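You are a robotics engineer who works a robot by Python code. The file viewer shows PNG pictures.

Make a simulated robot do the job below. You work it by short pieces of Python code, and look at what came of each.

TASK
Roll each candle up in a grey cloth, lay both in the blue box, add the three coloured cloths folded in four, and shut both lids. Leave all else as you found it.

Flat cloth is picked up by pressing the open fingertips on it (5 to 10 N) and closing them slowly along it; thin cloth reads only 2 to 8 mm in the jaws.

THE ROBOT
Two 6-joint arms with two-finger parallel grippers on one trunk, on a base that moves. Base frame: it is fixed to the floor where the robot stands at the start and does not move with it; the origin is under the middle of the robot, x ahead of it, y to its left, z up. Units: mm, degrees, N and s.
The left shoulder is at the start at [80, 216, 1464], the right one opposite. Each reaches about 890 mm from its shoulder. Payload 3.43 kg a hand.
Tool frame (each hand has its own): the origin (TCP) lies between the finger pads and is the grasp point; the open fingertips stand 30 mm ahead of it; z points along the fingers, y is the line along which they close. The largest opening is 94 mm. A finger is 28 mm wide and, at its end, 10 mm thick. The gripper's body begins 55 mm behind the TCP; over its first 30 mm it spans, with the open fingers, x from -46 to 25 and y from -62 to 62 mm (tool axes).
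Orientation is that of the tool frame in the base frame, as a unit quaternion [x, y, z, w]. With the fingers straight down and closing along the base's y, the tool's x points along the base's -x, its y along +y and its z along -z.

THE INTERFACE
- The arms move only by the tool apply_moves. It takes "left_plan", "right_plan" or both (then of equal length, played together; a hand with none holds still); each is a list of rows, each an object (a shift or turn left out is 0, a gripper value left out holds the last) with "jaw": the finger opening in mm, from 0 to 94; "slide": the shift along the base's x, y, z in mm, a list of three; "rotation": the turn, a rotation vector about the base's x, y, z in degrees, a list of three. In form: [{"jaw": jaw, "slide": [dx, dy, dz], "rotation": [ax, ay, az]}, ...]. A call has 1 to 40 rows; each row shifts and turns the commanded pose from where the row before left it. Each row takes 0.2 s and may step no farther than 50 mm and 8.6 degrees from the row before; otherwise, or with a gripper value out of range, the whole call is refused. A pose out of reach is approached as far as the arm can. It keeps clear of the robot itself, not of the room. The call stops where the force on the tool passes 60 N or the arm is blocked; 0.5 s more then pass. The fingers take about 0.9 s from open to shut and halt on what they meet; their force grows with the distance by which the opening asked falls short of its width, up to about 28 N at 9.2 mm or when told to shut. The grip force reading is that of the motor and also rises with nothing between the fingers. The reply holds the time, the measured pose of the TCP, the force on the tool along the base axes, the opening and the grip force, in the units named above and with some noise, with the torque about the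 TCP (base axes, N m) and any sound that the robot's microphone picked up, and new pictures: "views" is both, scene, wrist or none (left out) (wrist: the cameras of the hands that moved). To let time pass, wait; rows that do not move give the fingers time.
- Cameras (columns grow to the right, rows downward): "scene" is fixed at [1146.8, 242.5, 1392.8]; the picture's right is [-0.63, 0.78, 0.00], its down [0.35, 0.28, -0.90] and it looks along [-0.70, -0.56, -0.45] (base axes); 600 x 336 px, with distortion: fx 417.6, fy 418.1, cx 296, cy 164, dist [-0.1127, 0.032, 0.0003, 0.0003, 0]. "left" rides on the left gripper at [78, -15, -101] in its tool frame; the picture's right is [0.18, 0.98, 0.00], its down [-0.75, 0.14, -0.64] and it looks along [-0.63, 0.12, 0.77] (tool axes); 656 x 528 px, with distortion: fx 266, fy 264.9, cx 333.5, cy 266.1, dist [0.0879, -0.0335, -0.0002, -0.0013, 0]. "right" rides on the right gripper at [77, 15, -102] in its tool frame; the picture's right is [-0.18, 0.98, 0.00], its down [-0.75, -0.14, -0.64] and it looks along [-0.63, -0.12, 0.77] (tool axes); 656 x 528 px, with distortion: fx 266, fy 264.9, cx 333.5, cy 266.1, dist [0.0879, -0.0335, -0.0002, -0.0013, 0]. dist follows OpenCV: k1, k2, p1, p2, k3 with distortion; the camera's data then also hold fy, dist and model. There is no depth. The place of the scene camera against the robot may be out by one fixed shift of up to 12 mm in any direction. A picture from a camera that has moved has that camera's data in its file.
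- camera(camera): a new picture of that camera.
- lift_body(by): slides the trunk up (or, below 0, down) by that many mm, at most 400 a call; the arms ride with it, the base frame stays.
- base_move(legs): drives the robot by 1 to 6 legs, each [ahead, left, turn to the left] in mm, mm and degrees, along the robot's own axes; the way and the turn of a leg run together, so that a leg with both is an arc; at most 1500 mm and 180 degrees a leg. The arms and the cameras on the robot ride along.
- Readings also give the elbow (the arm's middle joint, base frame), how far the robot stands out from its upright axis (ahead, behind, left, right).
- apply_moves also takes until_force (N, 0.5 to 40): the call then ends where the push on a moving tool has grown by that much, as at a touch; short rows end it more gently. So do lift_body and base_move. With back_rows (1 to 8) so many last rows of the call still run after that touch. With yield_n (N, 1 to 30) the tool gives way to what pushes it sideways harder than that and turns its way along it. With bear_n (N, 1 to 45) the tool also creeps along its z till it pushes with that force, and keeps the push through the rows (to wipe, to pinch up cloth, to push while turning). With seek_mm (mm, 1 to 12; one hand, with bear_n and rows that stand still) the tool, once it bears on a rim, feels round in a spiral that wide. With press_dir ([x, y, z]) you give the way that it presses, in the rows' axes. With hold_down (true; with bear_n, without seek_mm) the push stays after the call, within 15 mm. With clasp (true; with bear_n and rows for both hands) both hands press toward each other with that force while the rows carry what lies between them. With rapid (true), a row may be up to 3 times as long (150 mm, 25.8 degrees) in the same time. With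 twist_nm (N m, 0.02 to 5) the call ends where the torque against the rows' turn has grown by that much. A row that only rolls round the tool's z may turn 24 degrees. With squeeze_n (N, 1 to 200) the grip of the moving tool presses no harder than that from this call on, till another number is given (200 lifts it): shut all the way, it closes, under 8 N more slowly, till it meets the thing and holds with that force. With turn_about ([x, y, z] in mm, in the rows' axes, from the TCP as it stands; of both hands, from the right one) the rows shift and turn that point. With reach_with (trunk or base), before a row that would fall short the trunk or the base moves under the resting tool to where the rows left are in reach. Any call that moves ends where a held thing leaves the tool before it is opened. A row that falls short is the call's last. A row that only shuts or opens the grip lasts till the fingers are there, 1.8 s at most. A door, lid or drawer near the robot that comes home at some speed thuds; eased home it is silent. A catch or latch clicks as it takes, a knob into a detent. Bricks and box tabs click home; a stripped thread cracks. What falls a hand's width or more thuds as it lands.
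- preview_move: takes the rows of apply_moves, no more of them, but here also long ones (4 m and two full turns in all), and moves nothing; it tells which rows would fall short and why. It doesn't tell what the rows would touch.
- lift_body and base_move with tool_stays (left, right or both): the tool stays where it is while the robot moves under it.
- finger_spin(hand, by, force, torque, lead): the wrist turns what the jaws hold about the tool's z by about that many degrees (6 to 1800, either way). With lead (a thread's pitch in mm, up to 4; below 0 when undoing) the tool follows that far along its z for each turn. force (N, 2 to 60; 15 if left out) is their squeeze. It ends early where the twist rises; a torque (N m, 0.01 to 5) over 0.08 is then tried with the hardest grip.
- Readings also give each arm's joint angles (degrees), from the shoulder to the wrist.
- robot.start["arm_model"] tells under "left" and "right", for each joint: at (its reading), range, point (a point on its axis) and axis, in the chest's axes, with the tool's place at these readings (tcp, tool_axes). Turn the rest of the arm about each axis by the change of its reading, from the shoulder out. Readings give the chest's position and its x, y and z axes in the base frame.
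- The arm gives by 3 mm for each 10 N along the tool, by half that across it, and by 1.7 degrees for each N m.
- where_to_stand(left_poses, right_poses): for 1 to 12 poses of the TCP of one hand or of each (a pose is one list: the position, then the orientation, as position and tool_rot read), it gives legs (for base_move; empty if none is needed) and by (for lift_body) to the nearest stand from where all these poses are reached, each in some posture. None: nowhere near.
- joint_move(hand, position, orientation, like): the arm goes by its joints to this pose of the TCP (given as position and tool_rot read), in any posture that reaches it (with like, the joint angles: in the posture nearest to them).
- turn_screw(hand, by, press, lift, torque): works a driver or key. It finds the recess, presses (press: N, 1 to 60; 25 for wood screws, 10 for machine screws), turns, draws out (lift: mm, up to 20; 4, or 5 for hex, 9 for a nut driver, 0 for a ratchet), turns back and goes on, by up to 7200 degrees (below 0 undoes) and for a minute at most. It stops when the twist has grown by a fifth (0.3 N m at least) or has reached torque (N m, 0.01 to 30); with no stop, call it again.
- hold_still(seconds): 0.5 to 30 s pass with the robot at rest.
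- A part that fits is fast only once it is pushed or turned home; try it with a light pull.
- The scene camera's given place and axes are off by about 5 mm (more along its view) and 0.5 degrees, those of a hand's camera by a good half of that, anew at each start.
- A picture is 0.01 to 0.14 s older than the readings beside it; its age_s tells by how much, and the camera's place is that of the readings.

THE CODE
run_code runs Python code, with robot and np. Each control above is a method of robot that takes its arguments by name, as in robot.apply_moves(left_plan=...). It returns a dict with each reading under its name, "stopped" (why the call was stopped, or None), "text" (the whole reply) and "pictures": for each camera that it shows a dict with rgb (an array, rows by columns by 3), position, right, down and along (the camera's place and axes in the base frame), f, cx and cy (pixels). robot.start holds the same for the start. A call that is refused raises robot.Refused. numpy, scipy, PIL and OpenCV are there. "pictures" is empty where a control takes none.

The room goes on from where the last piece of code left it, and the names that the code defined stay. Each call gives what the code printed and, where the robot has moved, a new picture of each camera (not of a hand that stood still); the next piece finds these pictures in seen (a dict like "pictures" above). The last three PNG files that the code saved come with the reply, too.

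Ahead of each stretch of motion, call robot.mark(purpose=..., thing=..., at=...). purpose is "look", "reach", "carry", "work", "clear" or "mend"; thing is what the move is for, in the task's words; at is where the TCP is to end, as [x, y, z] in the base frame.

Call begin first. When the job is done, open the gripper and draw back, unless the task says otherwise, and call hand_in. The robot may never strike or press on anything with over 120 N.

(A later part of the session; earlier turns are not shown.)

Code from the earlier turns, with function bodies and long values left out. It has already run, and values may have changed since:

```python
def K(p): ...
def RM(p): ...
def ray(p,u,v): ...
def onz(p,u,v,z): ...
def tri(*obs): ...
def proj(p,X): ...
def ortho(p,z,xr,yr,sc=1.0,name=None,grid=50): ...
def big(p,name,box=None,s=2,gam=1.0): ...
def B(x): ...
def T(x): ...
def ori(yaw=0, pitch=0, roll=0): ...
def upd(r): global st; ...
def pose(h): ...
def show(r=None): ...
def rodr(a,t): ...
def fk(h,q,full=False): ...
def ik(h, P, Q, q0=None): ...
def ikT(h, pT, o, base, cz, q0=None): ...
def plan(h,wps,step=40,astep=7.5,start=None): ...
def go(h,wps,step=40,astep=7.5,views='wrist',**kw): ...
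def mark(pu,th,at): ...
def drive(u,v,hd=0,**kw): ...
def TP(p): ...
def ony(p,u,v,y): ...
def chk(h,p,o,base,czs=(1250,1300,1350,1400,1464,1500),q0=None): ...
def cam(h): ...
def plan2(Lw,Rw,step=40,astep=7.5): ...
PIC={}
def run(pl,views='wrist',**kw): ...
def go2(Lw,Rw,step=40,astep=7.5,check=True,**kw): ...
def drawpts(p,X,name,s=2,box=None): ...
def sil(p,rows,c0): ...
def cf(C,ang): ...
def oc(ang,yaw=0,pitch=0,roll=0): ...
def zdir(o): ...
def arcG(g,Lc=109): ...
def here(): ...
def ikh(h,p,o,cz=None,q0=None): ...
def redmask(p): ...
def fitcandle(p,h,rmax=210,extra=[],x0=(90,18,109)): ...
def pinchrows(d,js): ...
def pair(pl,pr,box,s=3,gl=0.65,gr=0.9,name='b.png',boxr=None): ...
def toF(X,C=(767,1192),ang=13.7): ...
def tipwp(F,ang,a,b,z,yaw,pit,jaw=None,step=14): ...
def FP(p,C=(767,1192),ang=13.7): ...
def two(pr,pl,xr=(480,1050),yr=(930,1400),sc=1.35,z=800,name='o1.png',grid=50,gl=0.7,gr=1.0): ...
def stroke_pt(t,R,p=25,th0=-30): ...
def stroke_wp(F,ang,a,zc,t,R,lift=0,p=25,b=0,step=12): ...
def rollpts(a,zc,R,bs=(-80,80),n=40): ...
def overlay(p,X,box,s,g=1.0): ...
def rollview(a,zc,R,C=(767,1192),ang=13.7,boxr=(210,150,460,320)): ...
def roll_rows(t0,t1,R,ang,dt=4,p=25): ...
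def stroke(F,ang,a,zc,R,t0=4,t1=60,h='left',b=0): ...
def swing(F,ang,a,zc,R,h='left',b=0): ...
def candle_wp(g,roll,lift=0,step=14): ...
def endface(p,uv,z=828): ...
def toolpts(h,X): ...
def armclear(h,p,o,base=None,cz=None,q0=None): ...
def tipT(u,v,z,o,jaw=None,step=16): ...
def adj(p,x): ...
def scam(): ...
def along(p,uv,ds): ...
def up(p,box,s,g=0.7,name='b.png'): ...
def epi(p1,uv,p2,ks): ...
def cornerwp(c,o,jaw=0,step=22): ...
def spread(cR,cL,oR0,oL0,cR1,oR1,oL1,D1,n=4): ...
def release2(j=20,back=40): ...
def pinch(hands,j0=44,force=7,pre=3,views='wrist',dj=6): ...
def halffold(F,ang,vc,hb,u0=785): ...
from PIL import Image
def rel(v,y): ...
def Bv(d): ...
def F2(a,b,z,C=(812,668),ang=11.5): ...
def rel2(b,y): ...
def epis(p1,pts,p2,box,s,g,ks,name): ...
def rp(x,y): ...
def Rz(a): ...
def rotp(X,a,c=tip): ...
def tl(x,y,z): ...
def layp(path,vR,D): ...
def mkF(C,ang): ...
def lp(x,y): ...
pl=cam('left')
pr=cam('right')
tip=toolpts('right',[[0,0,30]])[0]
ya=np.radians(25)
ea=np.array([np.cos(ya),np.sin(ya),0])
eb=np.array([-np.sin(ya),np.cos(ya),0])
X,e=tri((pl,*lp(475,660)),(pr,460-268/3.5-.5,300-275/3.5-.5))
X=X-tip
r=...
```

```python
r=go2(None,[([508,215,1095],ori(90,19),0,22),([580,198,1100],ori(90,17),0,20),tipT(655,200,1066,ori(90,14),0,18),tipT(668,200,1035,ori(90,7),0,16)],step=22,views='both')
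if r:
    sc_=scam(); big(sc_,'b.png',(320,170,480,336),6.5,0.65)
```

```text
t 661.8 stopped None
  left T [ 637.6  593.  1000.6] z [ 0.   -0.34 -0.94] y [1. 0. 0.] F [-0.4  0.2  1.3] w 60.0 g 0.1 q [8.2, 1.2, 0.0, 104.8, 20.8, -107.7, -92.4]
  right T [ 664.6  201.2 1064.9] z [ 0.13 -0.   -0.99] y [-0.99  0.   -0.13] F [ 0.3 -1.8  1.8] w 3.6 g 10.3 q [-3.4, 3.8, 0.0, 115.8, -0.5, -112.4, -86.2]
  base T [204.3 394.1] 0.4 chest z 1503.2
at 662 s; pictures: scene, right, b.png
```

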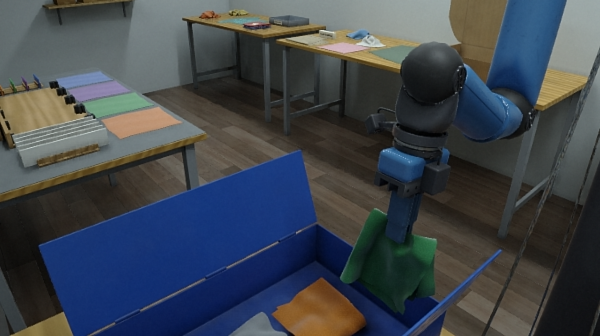

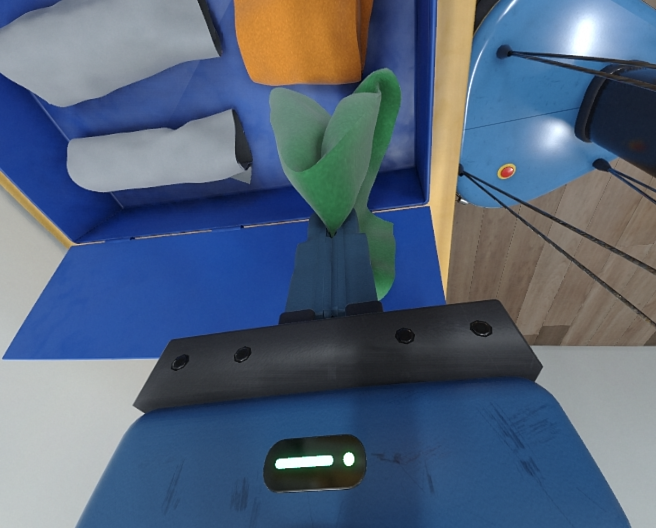

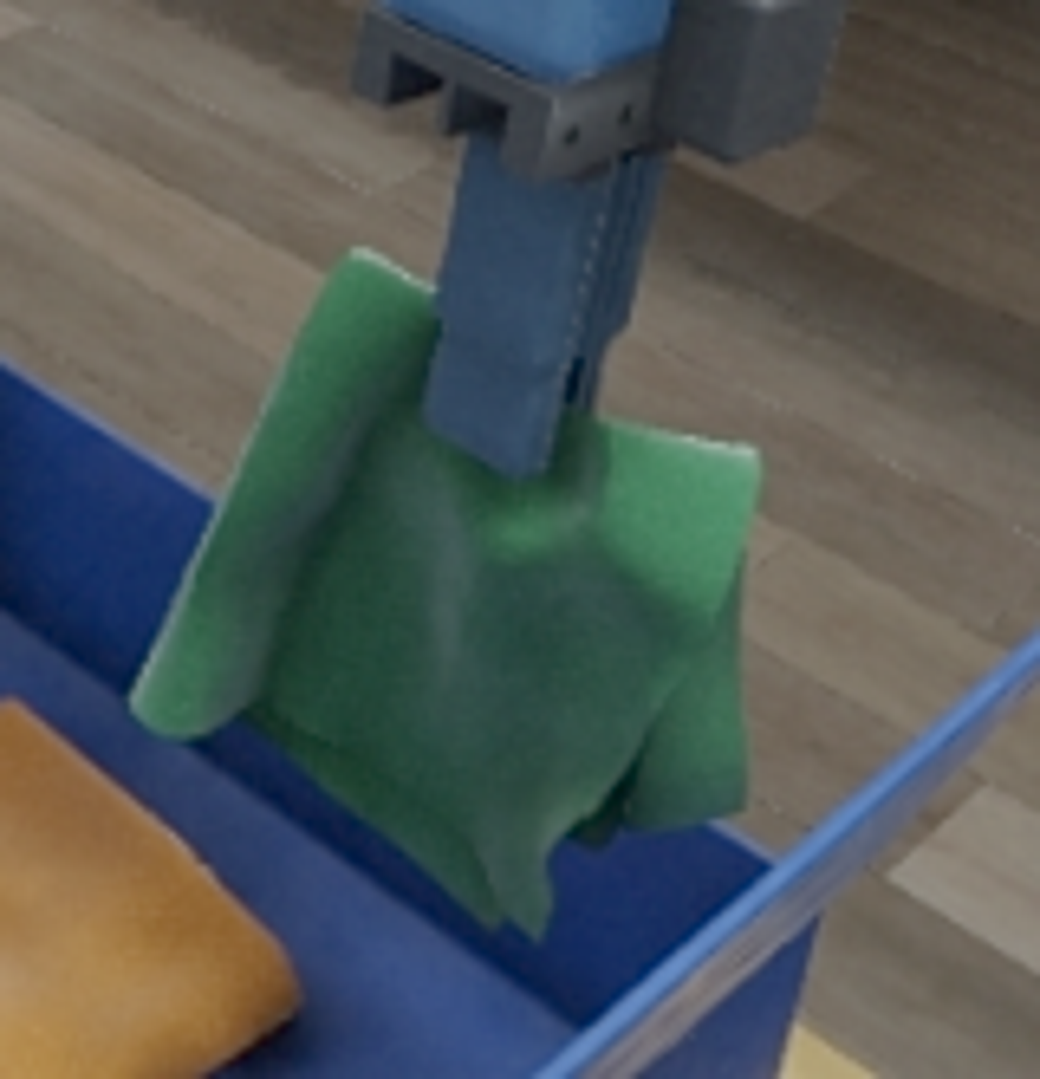

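```python
r=go2(None,[tipT(664,197,1033,ori(90,6),0)],views='none') if False else None
mark('carry','green cloth',[762,197,852])
r=upd(robot.lift_body(by=-85));show(r)
lay=[(668,940,4),(674,928,1),(683,903,-4),(704,872,-10),(730,843,-16),(750,825,-20)]
Rw=[tipT(u,197,z,ori(90,p),0,14) for u,z,p in lay]
r=go2(None,Rw,step=14,views='both')
if r:
    sc_=scam(); big(sc_,'b.png',(260,200,480,336),5,0.65)
```

```text
t 663.9 stopped None
  left T [638.  593.  916.1] z [ 0.   -0.34 -0.94] y [1. 0. 0.] F [-0.8 -1.2  1.1] w 60.0 g 0.1 q [8.2, 1.3, 0.0, 104.7, 20.8, -107.7, -92.4]
  right T [664.9 201.8 980.4] z [ 0.13 -0.   -0.99] y [-0.99  0.   -0.13] F [ 0.6 -1.4  0.1] w 3.6 g 10.0 q [-3.5, 3.8, 0.0, 115.7, -0.6, -112.3, -86.1]
  base T [204.3 394.1] 0.4 chest z 1418.6
t 668.3 stopped None
  left T [638.  593.  915.5] z [ 0.   -0.34 -0.94] y [1. 0. 0.] F [-0.7 -1.   0.8] w 60.0 g 0.2 q [8.2, 1.3, 0.0, 104.6, 20.8, -107.6, -92.5]
  right T [760.2 196.  853.2] z [-0.34 -0.   -0.94] y [-0.94 -0.    0.34] F [ 1.5 -0.6  0.1] w 3.6 g 10.7 q [-1.5, 36.1, 0.0, 41.9, 0.6, -98.2, -88.2]
  base T [204.3 394.1] 0.4 chest z 1418.5
at 668 s; pictures: scene, right, left, b.png
```

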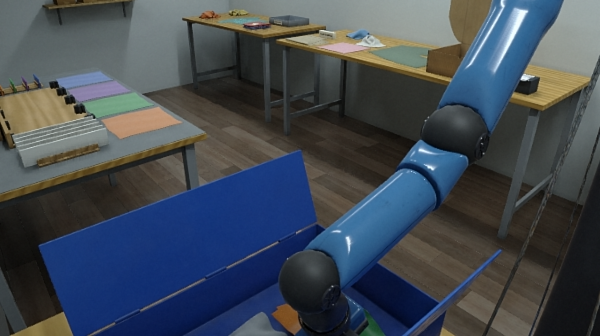

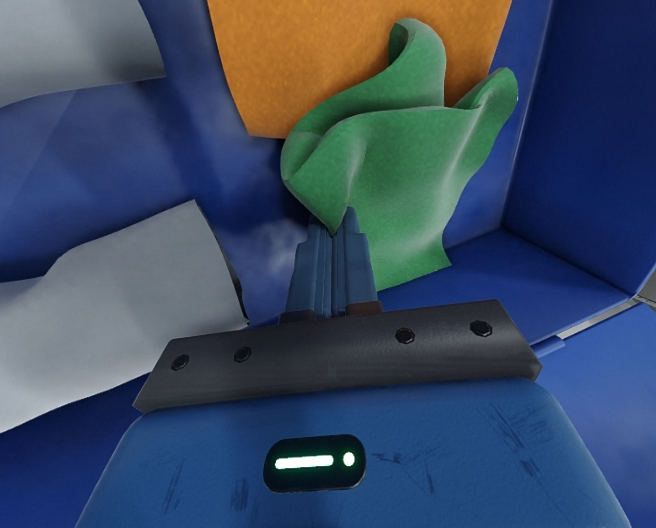

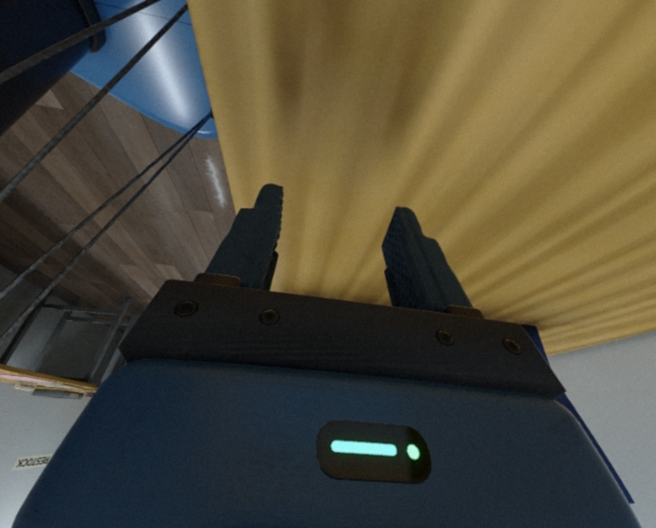

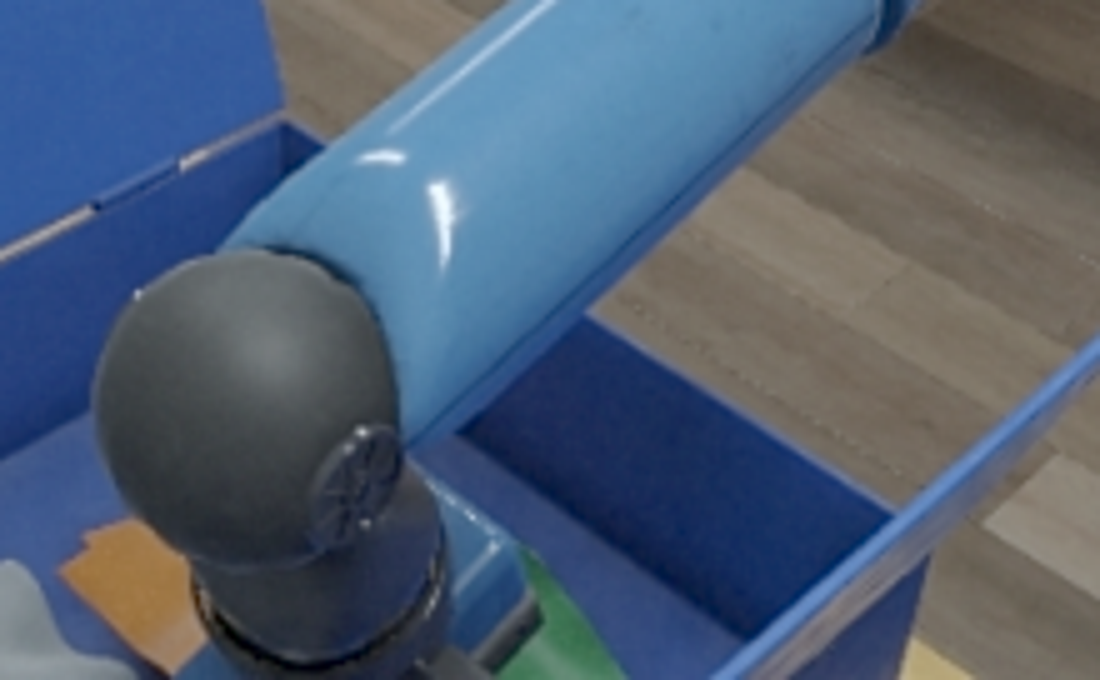

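```python
show()
pr=cam('right'); ps=scam()
big(pr,'r.png',(0,0,656,528),2,0.8)
big(ps,'s.png',(0,0,600,336),2,0.9)
```

```text
t 668.3 stopped None
  left T [638.  593.  915.5] z [ 0.   -0.34 -0.94] y [1. 0. 0.] F [-0.7 -1.   0.8] w 60.0 g 0.2 q [8.2, 1.3, 0.0, 104.6, 20.8, -107.6, -92.5]
  right T [760.2 196.  853.2] z [-0.34 -0.   -0.94] y [-0.94 -0.    0.34] F [ 1.5 -0.6  0.1] w 3.6 g 10.7 q [-1.5, 36.1, 0.0, 41.9, 0.6, -98.2, -88.2]
  base T [204.3 394.1] 0.4 chest z 1418.5
at 668 s; pictures: r.png, s.png
```

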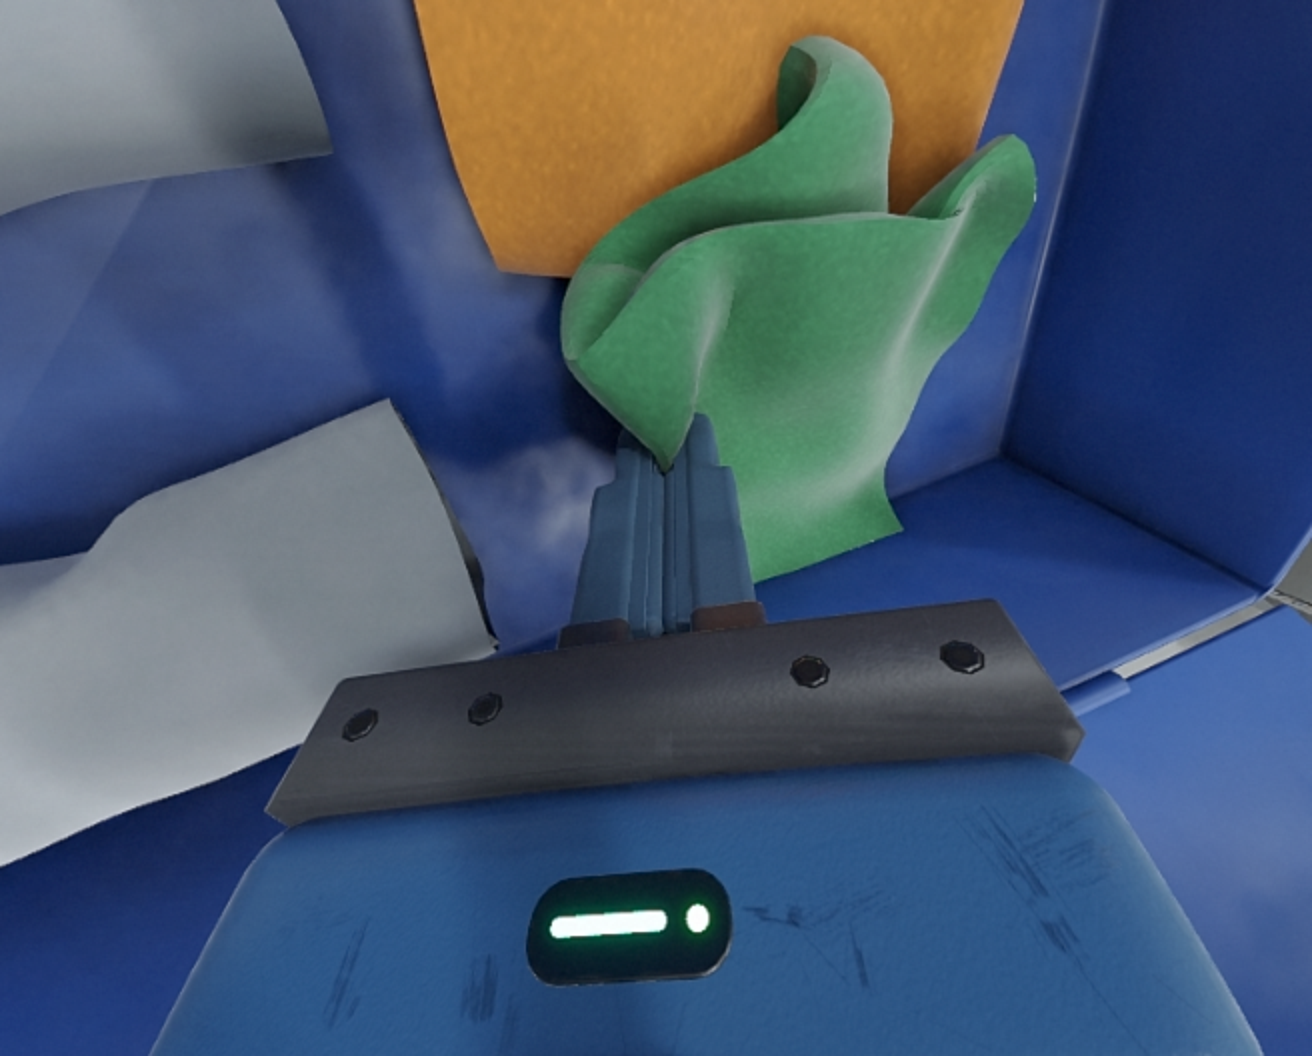

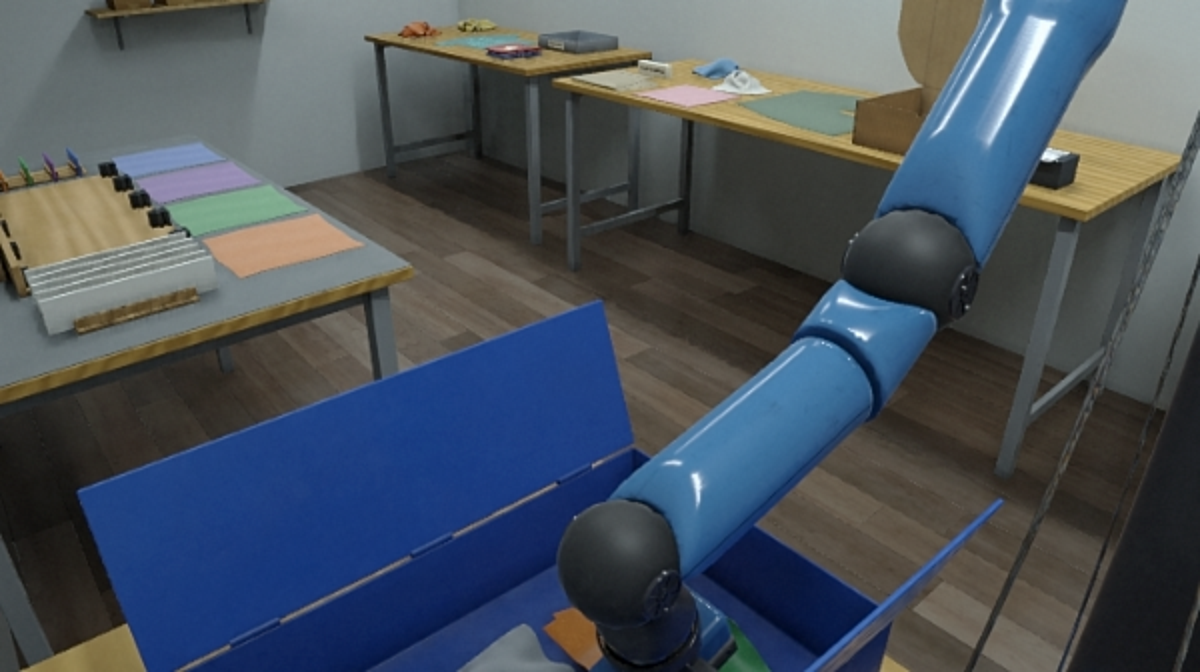

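```python
mark('carry','green cloth',[786,198,860])
r=go2(None,[tipT(764,198,828,ori(90,-19),0,8),tipT(778,198,830,ori(90,-17),0,8)])
big(PIC['right'],'r.png',(0,0,656,528),2,0.8)
```

```text
t 669.7 stopped None
  left T [638.  593.  915.5] z [ 0.   -0.34 -0.94] y [1. 0. 0.] F [-0.6 -1.   0.9] w 60.0 g 0.1 q [8.2, 1.3, 0.0, 104.6, 20.8, -107.6, -92.5]
  right T [786.9 198.4 858.5] z [-0.3   0.   -0.95] y [-0.95 -0.    0.3 ] F [ 0.4  0.2 -0.1] w 3.6 g 10.6 q [-1.7, 40.9, 0.0, 34.7, 0.6, -92.9, -88.0]
  base T [204.3 394.1] 0.4 chest z 1418.5
at 670 s; pictures: scene, right, r.png
```

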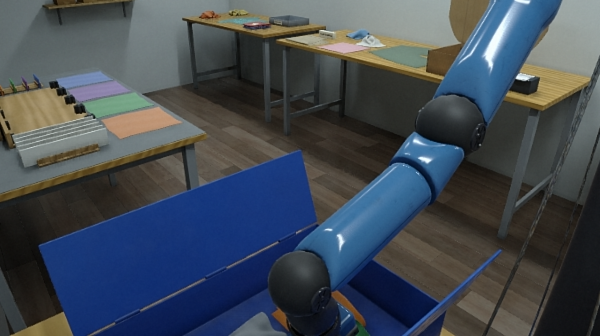

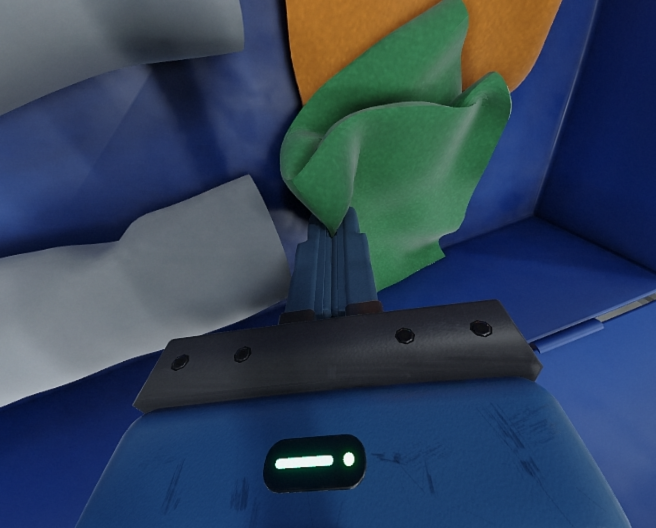

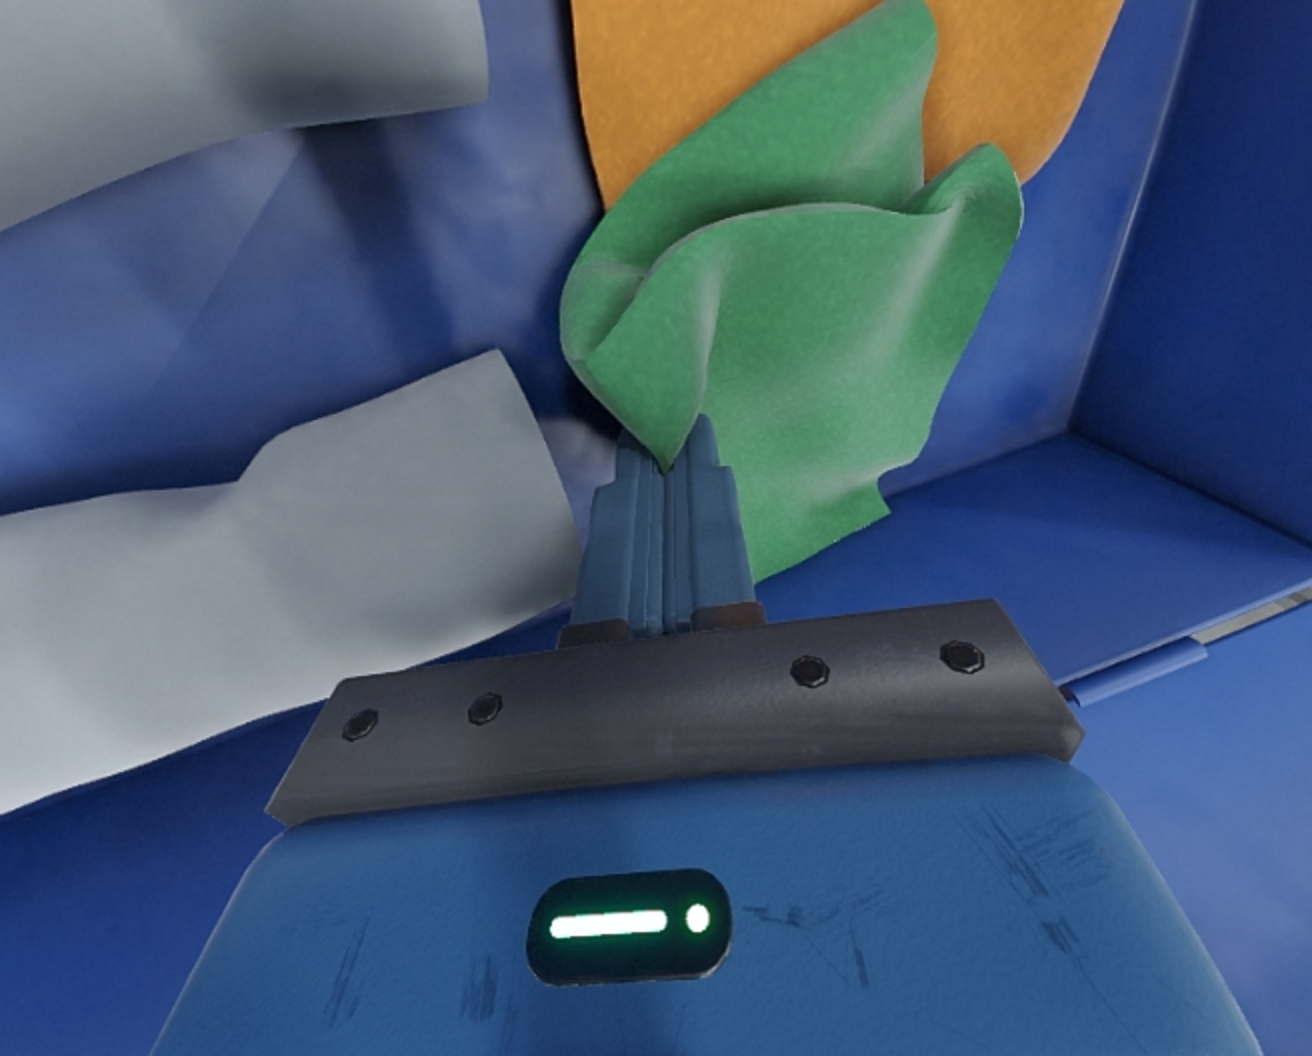

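```python
p=PIC['right']
for nm,(x,y,z) in dict(lowc=(455,2,825),topc=(495,75,830),topfree=(444,257,812),fold=(283,160,835),rollc=(248,175,815)).items():
    print(nm,onz(p,x,y,z).round())
mark('clear','green cloth',[740,190,960])
r=go2(None,[tipT(778,198,831,ori(90,-17),20,8),tipT(778,198,832,ori(90,-17),22,8),tipT(779,198,833,ori(90,-17),22,8),tipT(787,198,858,ori(90,-14),22,12),tipT(780,195,890,ori(90,-8),22,20),([745,185,965],ori(90,0),40,30)])
big(PIC['right'],'r.png',(0,0,656,528),2,0.8)
```

```text
lowc [708. 121. 825.]
topc [687. 149. 830.]
topfree [689. 272. 812.]
fold [795. 157. 835.]
rollc [813. 165. 815.]
t 672.4 stopped None
  left T [637.6 593.  915.7] z [ 0.   -0.34 -0.94] y [1. 0. 0.] F [-1.  -0.6  1.3] w 60.0 g 0.1 q [8.2, 1.3, 0.0, 104.6, 20.8, -107.6, -92.5]
  right T [743.9 184.8 965.9] z [ 0.  0. -1.] y [-1.  0. -0.] F [ 1.9 -1.1  0.7] w 39.6 g 0.1 q [-0.4, 18.7, 0.0, 93.1, 0.0, -111.7, -88.9]
  base T [204.2 394.1] 0.4 chest z 1418.6
at 672 s; pictures: scene, right, r.png
```

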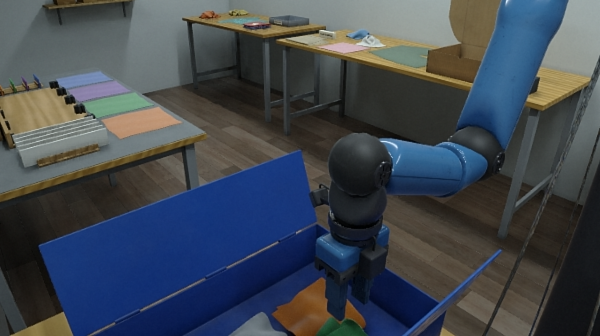

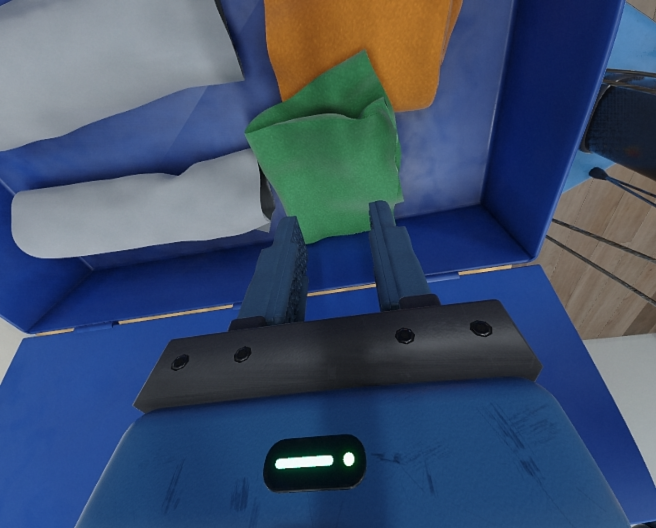

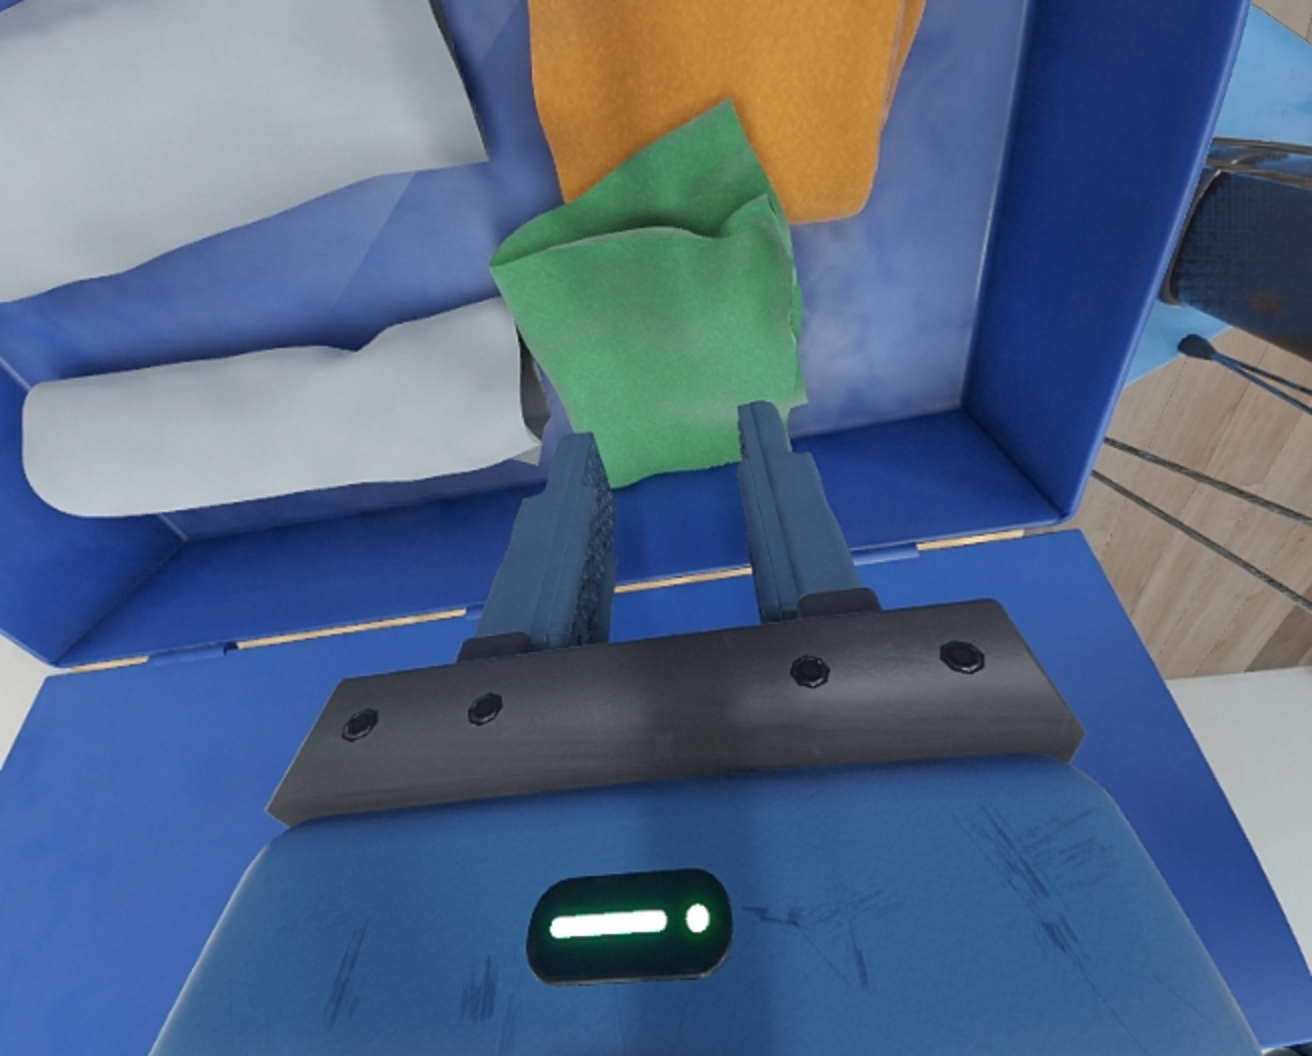

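```python
pr=cam('right');ps=scam()
up(pr,(220,30,440,270),5,0.8,'r.png')
up(ps,(230,250,430,336),5,0.9,'s.png')
for nm,(x,y,z) in dict(lowc=(365,50,822),topc=(384,97,835),topfree=(403,201,812),fold=(245,133,835),fold2=(306,243,820)).items():
    print(nm,onz(pr,x,y,z).round())
```

```text
lowc [709. 120. 822.]
topc [699. 147. 835.]
topfree [682. 245. 812.]
fold [808. 151. 835.]
fold2 [792. 272. 820.]
at 672 s; pictures: r.png, s.png
```

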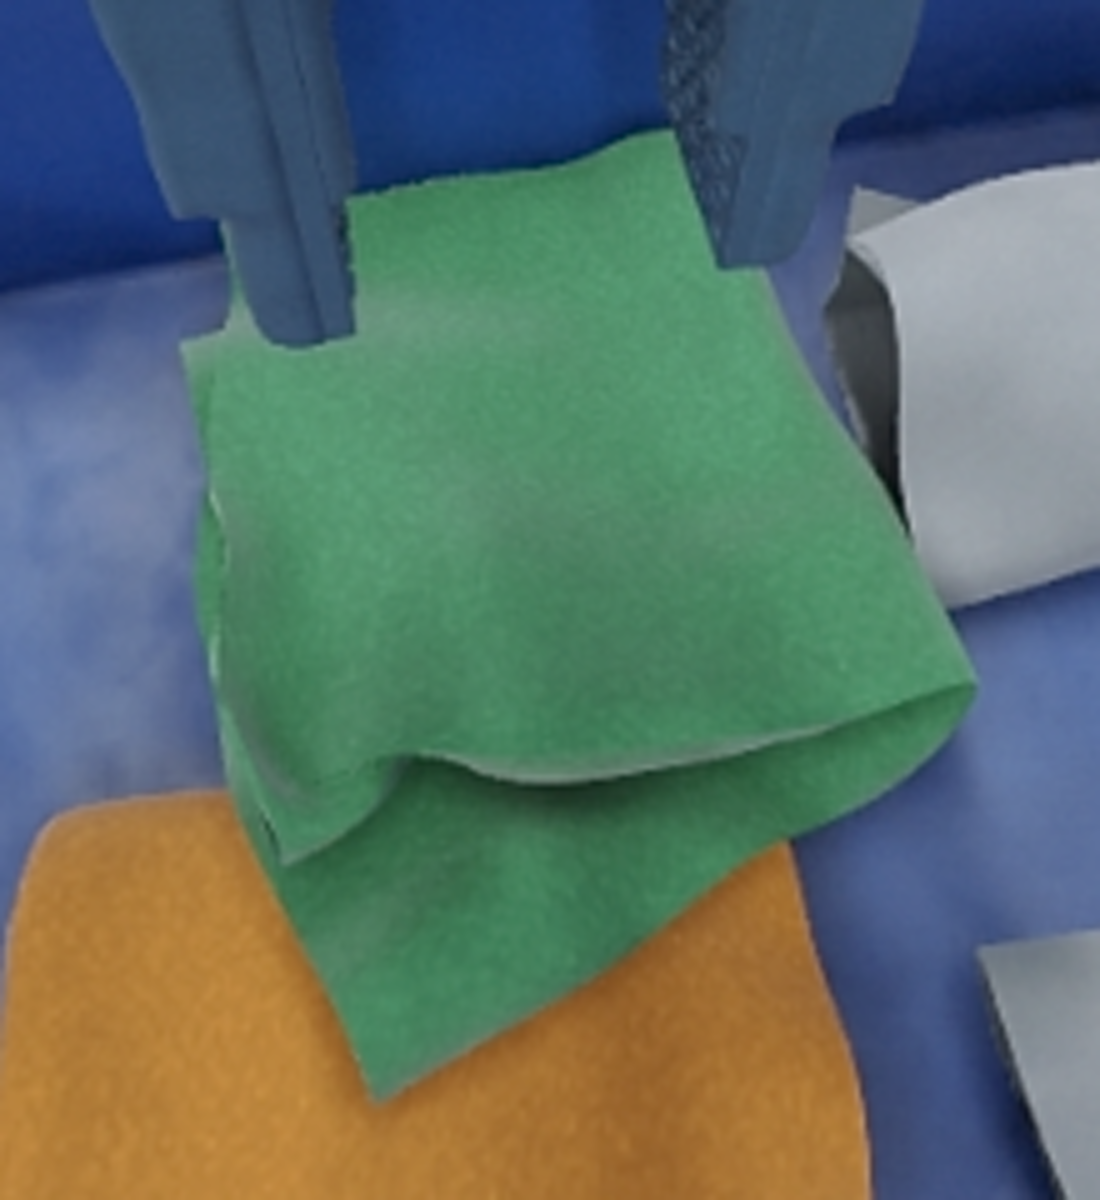

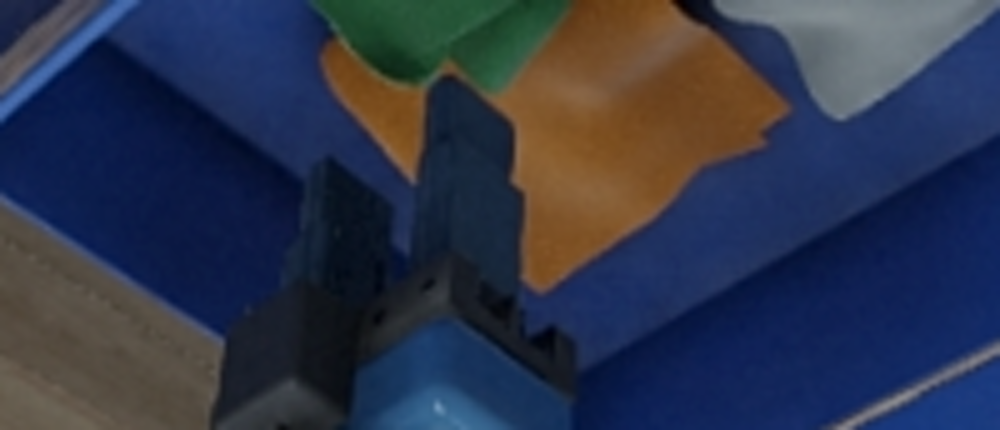

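```python
mark('work','green cloth (pat flat)',[746,172,838])
r=go2(None,[([746,174,880],ori(90,0),62,35),([746,172,848],ori(90,0),62,16)],views='none')
r=run({'right_plan':[dict(jaw=62)]*5},bear_n=10,views='wrist')
big(PIC['right'],'r1.png',(0,0,656,528),1.5,0.8)
mark('clear','green cloth',[740,170,985])
r=go2(None,[([746,172,870],ori(90,0),62,18),([740,170,985],ori(90,2),62,40)])
up(PIC['right'],(200,20,460,290),4,0.8,'r.png')
```

```text
t 674.0 stopped None
  left T [637.7 593.  915.5] z [ 0.   -0.34 -0.94] y [1. 0. 0.] F [-0.4 -0.8  1.9] w 60.0 g 0.0 q [8.2, 1.2, 0.0, 104.7, 20.8, -107.6, -92.5]
  right T [746.9 172.  847.3] z [ 0.  0. -1.] y [-1.  0. -0.] F [-0.2 -0.6  1.4] w 61.6 g 0.2 q [1.2, 17.5, 0.0, 73.5, 0.0, -90.9, -90.5]
  base T [204.3 394.1] 0.4 chest z 1418.6
t 675.3 stopped None
  left T [637.2 593.1 915.7] z [ 0.   -0.34 -0.94] y [1. 0. 0.] F [-0.4 -0.7  1.8] w 60.0 g 0.0 q [8.2, 1.2, 0.0, 104.6, 20.8, -107.6, -92.5]
  right T [747.3 171.5 840.2] z [ 0.  0. -1.] y [-1.  0. -0.] F [-0.3 -1.2  7.1] w 61.6 g 0.1 q [1.2, 17.8, 0.0, 71.6, 0.0, -89.4, -90.6]
  base T [204.3 394.1] 0.4 chest z 1418.7
t 677.0 stopped None
  left T [637.6 593.1 915.5] z [ 0.   -0.34 -0.94] y [1. 0. 0.] F [-0.4 -0.7  1.8] w 60.0 g 0.0 q [8.2, 1.2, 0.0, 104.6, 20.8, -107.6, -92.5]
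  right T [739.5 169.9 982.7] z [ 0.03  0.   -1.  ] y [-1.   -0.   -0.03] F [ 0.5 -2.5  0.2] w 61.6 g 0.1 q [1.5, 17.9, 0.0, 97.4, 0.1, -113.7, -91.3]
  base T [204.3 394.1] 0.4 chest z 1418.5
at 677 s; pictures: scene, right, r1.png, r.png
```

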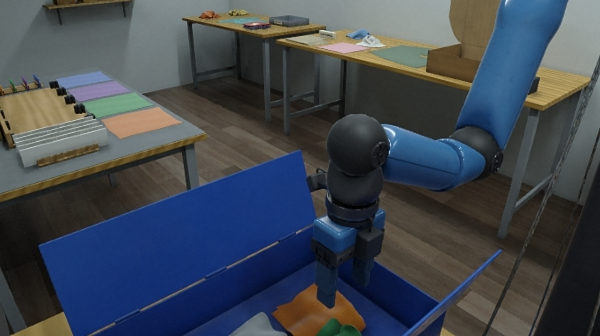

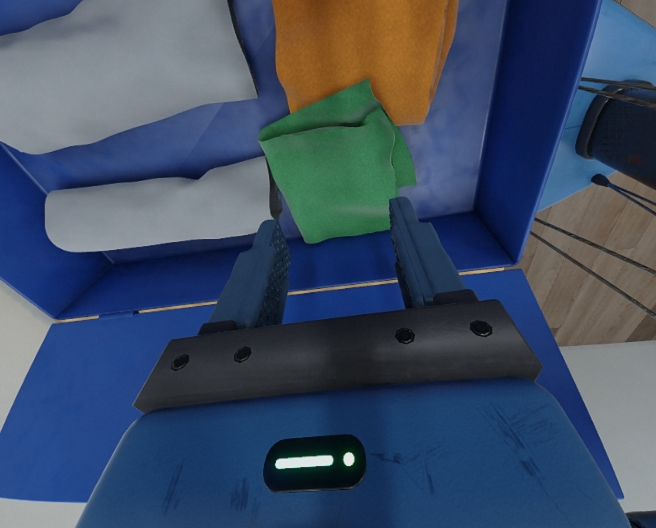

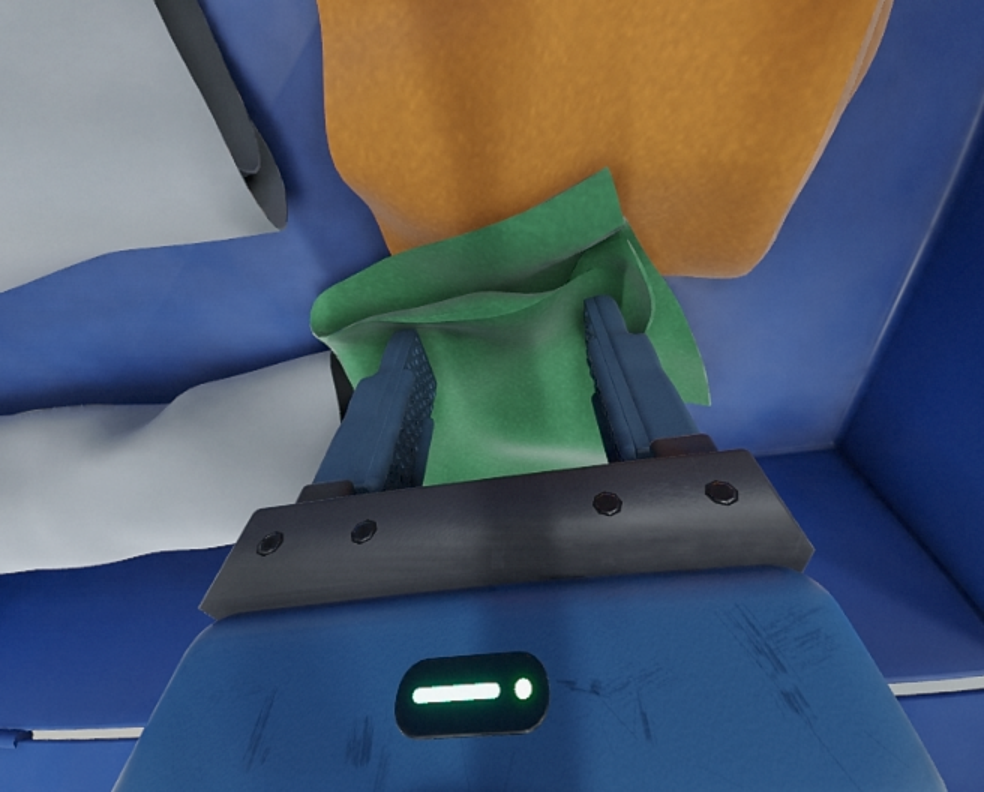

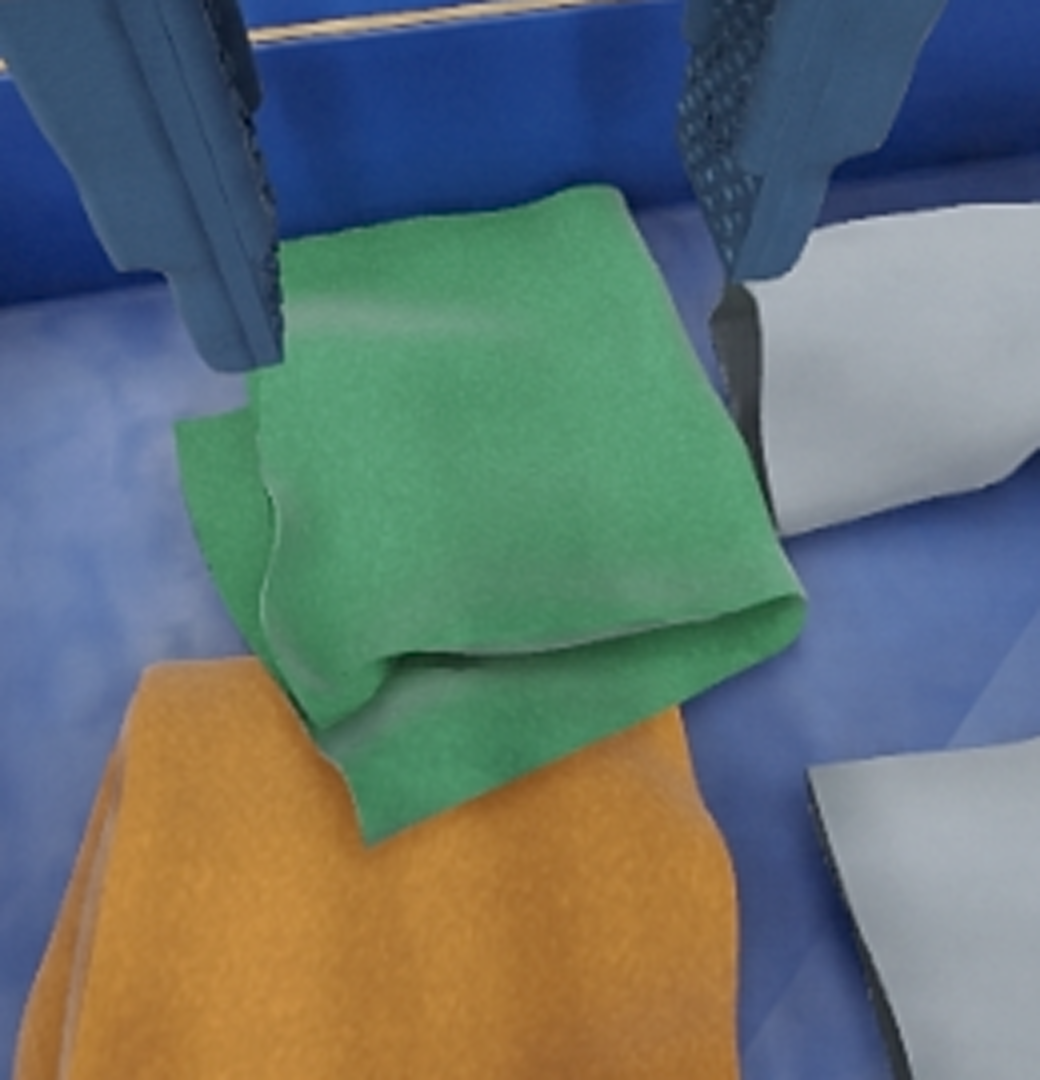

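```python
pr=cam('right');ps=scam()
def uv_(x,y,box,s): return (box[2]-x/s-0.5,box[3]-y/s-0.5)
bx=(200,20,460,290)
for nm,(x,y,z) in dict(lowc=(370,845,822),topc=(318,728,832),botfree=(177,423,806),fold=(805,597,835),fold2=(618,188,825),wall=(282,243,825),lobe=(392,655,845)).items():
    print(nm,np.round(uv_(x,y,bx,4),1),onz(pr,*uv_(x,y,bx,4),z).round())
im=ortho(pr,820,(600,860),(60,300),4,None,20)
Image.fromarray((255*(im/255.)**0.8).astype(np.uint8)).save('o1.png')
big(ps,'s.png',(250,270,400,336),7,0.7)
```

```text
lowc [367.   78.2] [708. 122. 822.]
topc [380.  107.5] [700. 141. 832.]
botfree [415.2 183.8] [665. 223. 806.]
fold [258.2 140.2] [805. 147. 835.]
fold2 [305.  242.5] [795. 265. 825.]
wall [389.  228.8] [697. 262. 825.]
lobe [361.5 125.8] [716. 149. 845.]
at 677 s; pictures: o1.png, s.png
```

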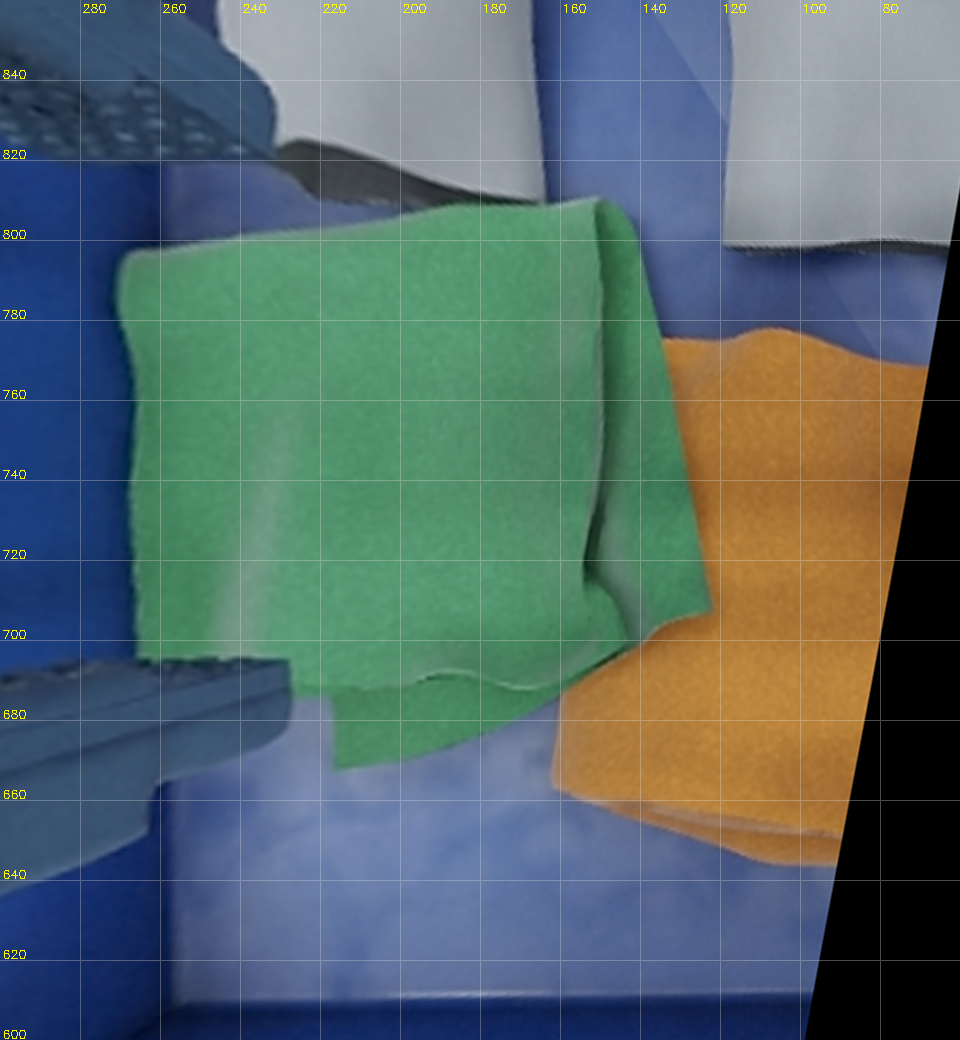

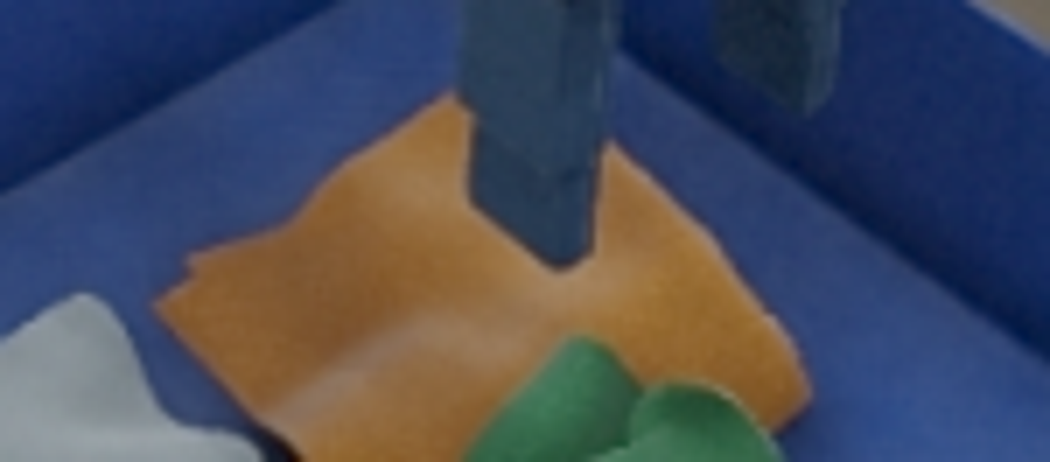

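```python
print(tri((pr,367,78.2),(ps,332.4,317.8)))
print(tri((pr,380,107.5),(ps,346.5,324.5)))
print(tri((pr,361.5,125.8),(ps,346.5,324.5)))
for z in (810,820,830,840,850,860): print(z,onz(pr,367,78.2,z).round(),onz(ps,332.4,317.8,z).round(),'|',onz(pr,380,107.5,z).round(),onz(ps,346.5,324.5,z).round())
print('orange corner',[ (z,onz(pr,423,124,z).round(),onz(ps,365.5,326,z).round()) for z in (805,815,825,835)])
```

```text
(array([707.5, 121.6, 834.5]), [1.8, 1.8])
(array([697.3, 144.1, 828.7]), [3.3, 3.3])
(array([711.6, 152.5, 845.8]), [6.3, 6.3])
810 [708. 123. 810.] [690. 107. 810.] | [698. 146. 810.] [682. 135. 810.]
820 [708. 122. 820.] [696. 113. 820.] | [699. 144. 820.] [688. 141. 820.]
830 [709. 121. 830.] [703. 120. 830.] | [700. 142. 830.] [695. 146. 830.]
840 [709. 120. 840.] [710. 126. 840.] | [701. 140. 840.] [702. 152. 840.]
850 [710. 119. 850.] [716. 133. 850.] | [702. 138. 850.] [709. 158. 850.]
860 [710. 118. 860.] [723. 139. 860.] | [703. 136. 860.] [716. 164. 860.]
orange corner [(805, array([660., 167., 805.]), array([655., 156., 805.])), (815, array([662., 164., 815.]), array([662., 162., 815.])), (825, array([664., 162., 825.]), array([669., 167., 825.])), (835, array([667., 159., 835.]), array([677., 173., 835.]))]
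at 677 s; pictures: none, as the robot has not moved
```

```python
mark('work','green cloth (square up the lower corner)',[674,232,834])
o=ori(90,-9)
r=go2(None,[tipT(680,195,880,ori(90,-7),0,30),tipT(668,202,830,o,0,25),tipT(668,202,811,o,0,10)])
big(PIC['right'],'r1.png',(150,50,550,330),2.5,0.8)
```

```text
t 679.3 stopped None
  left T [637.7 593.  915.5] z [ 0.   -0.34 -0.94] y [1. 0. 0.] F [-0.5 -0.7  1.8] w 60.0 g 0.1 q [8.2, 1.2, 0.0, 104.7, 20.8, -107.6, -92.5]
  right T [672.4 202.4 840.8] z [-0.15  0.   -0.99] y [-0.99  0.    0.15] F [ 1.3 -0.2  0.9] w 0.0 g 21.8 q [-2.9, 10.3, 0.0, 81.8, 0.6, -100.9, -86.5]
  base T [204.3 394.1] 0.4 chest z 1418.6
at 679 s; pictures: scene, right, r1.png
```

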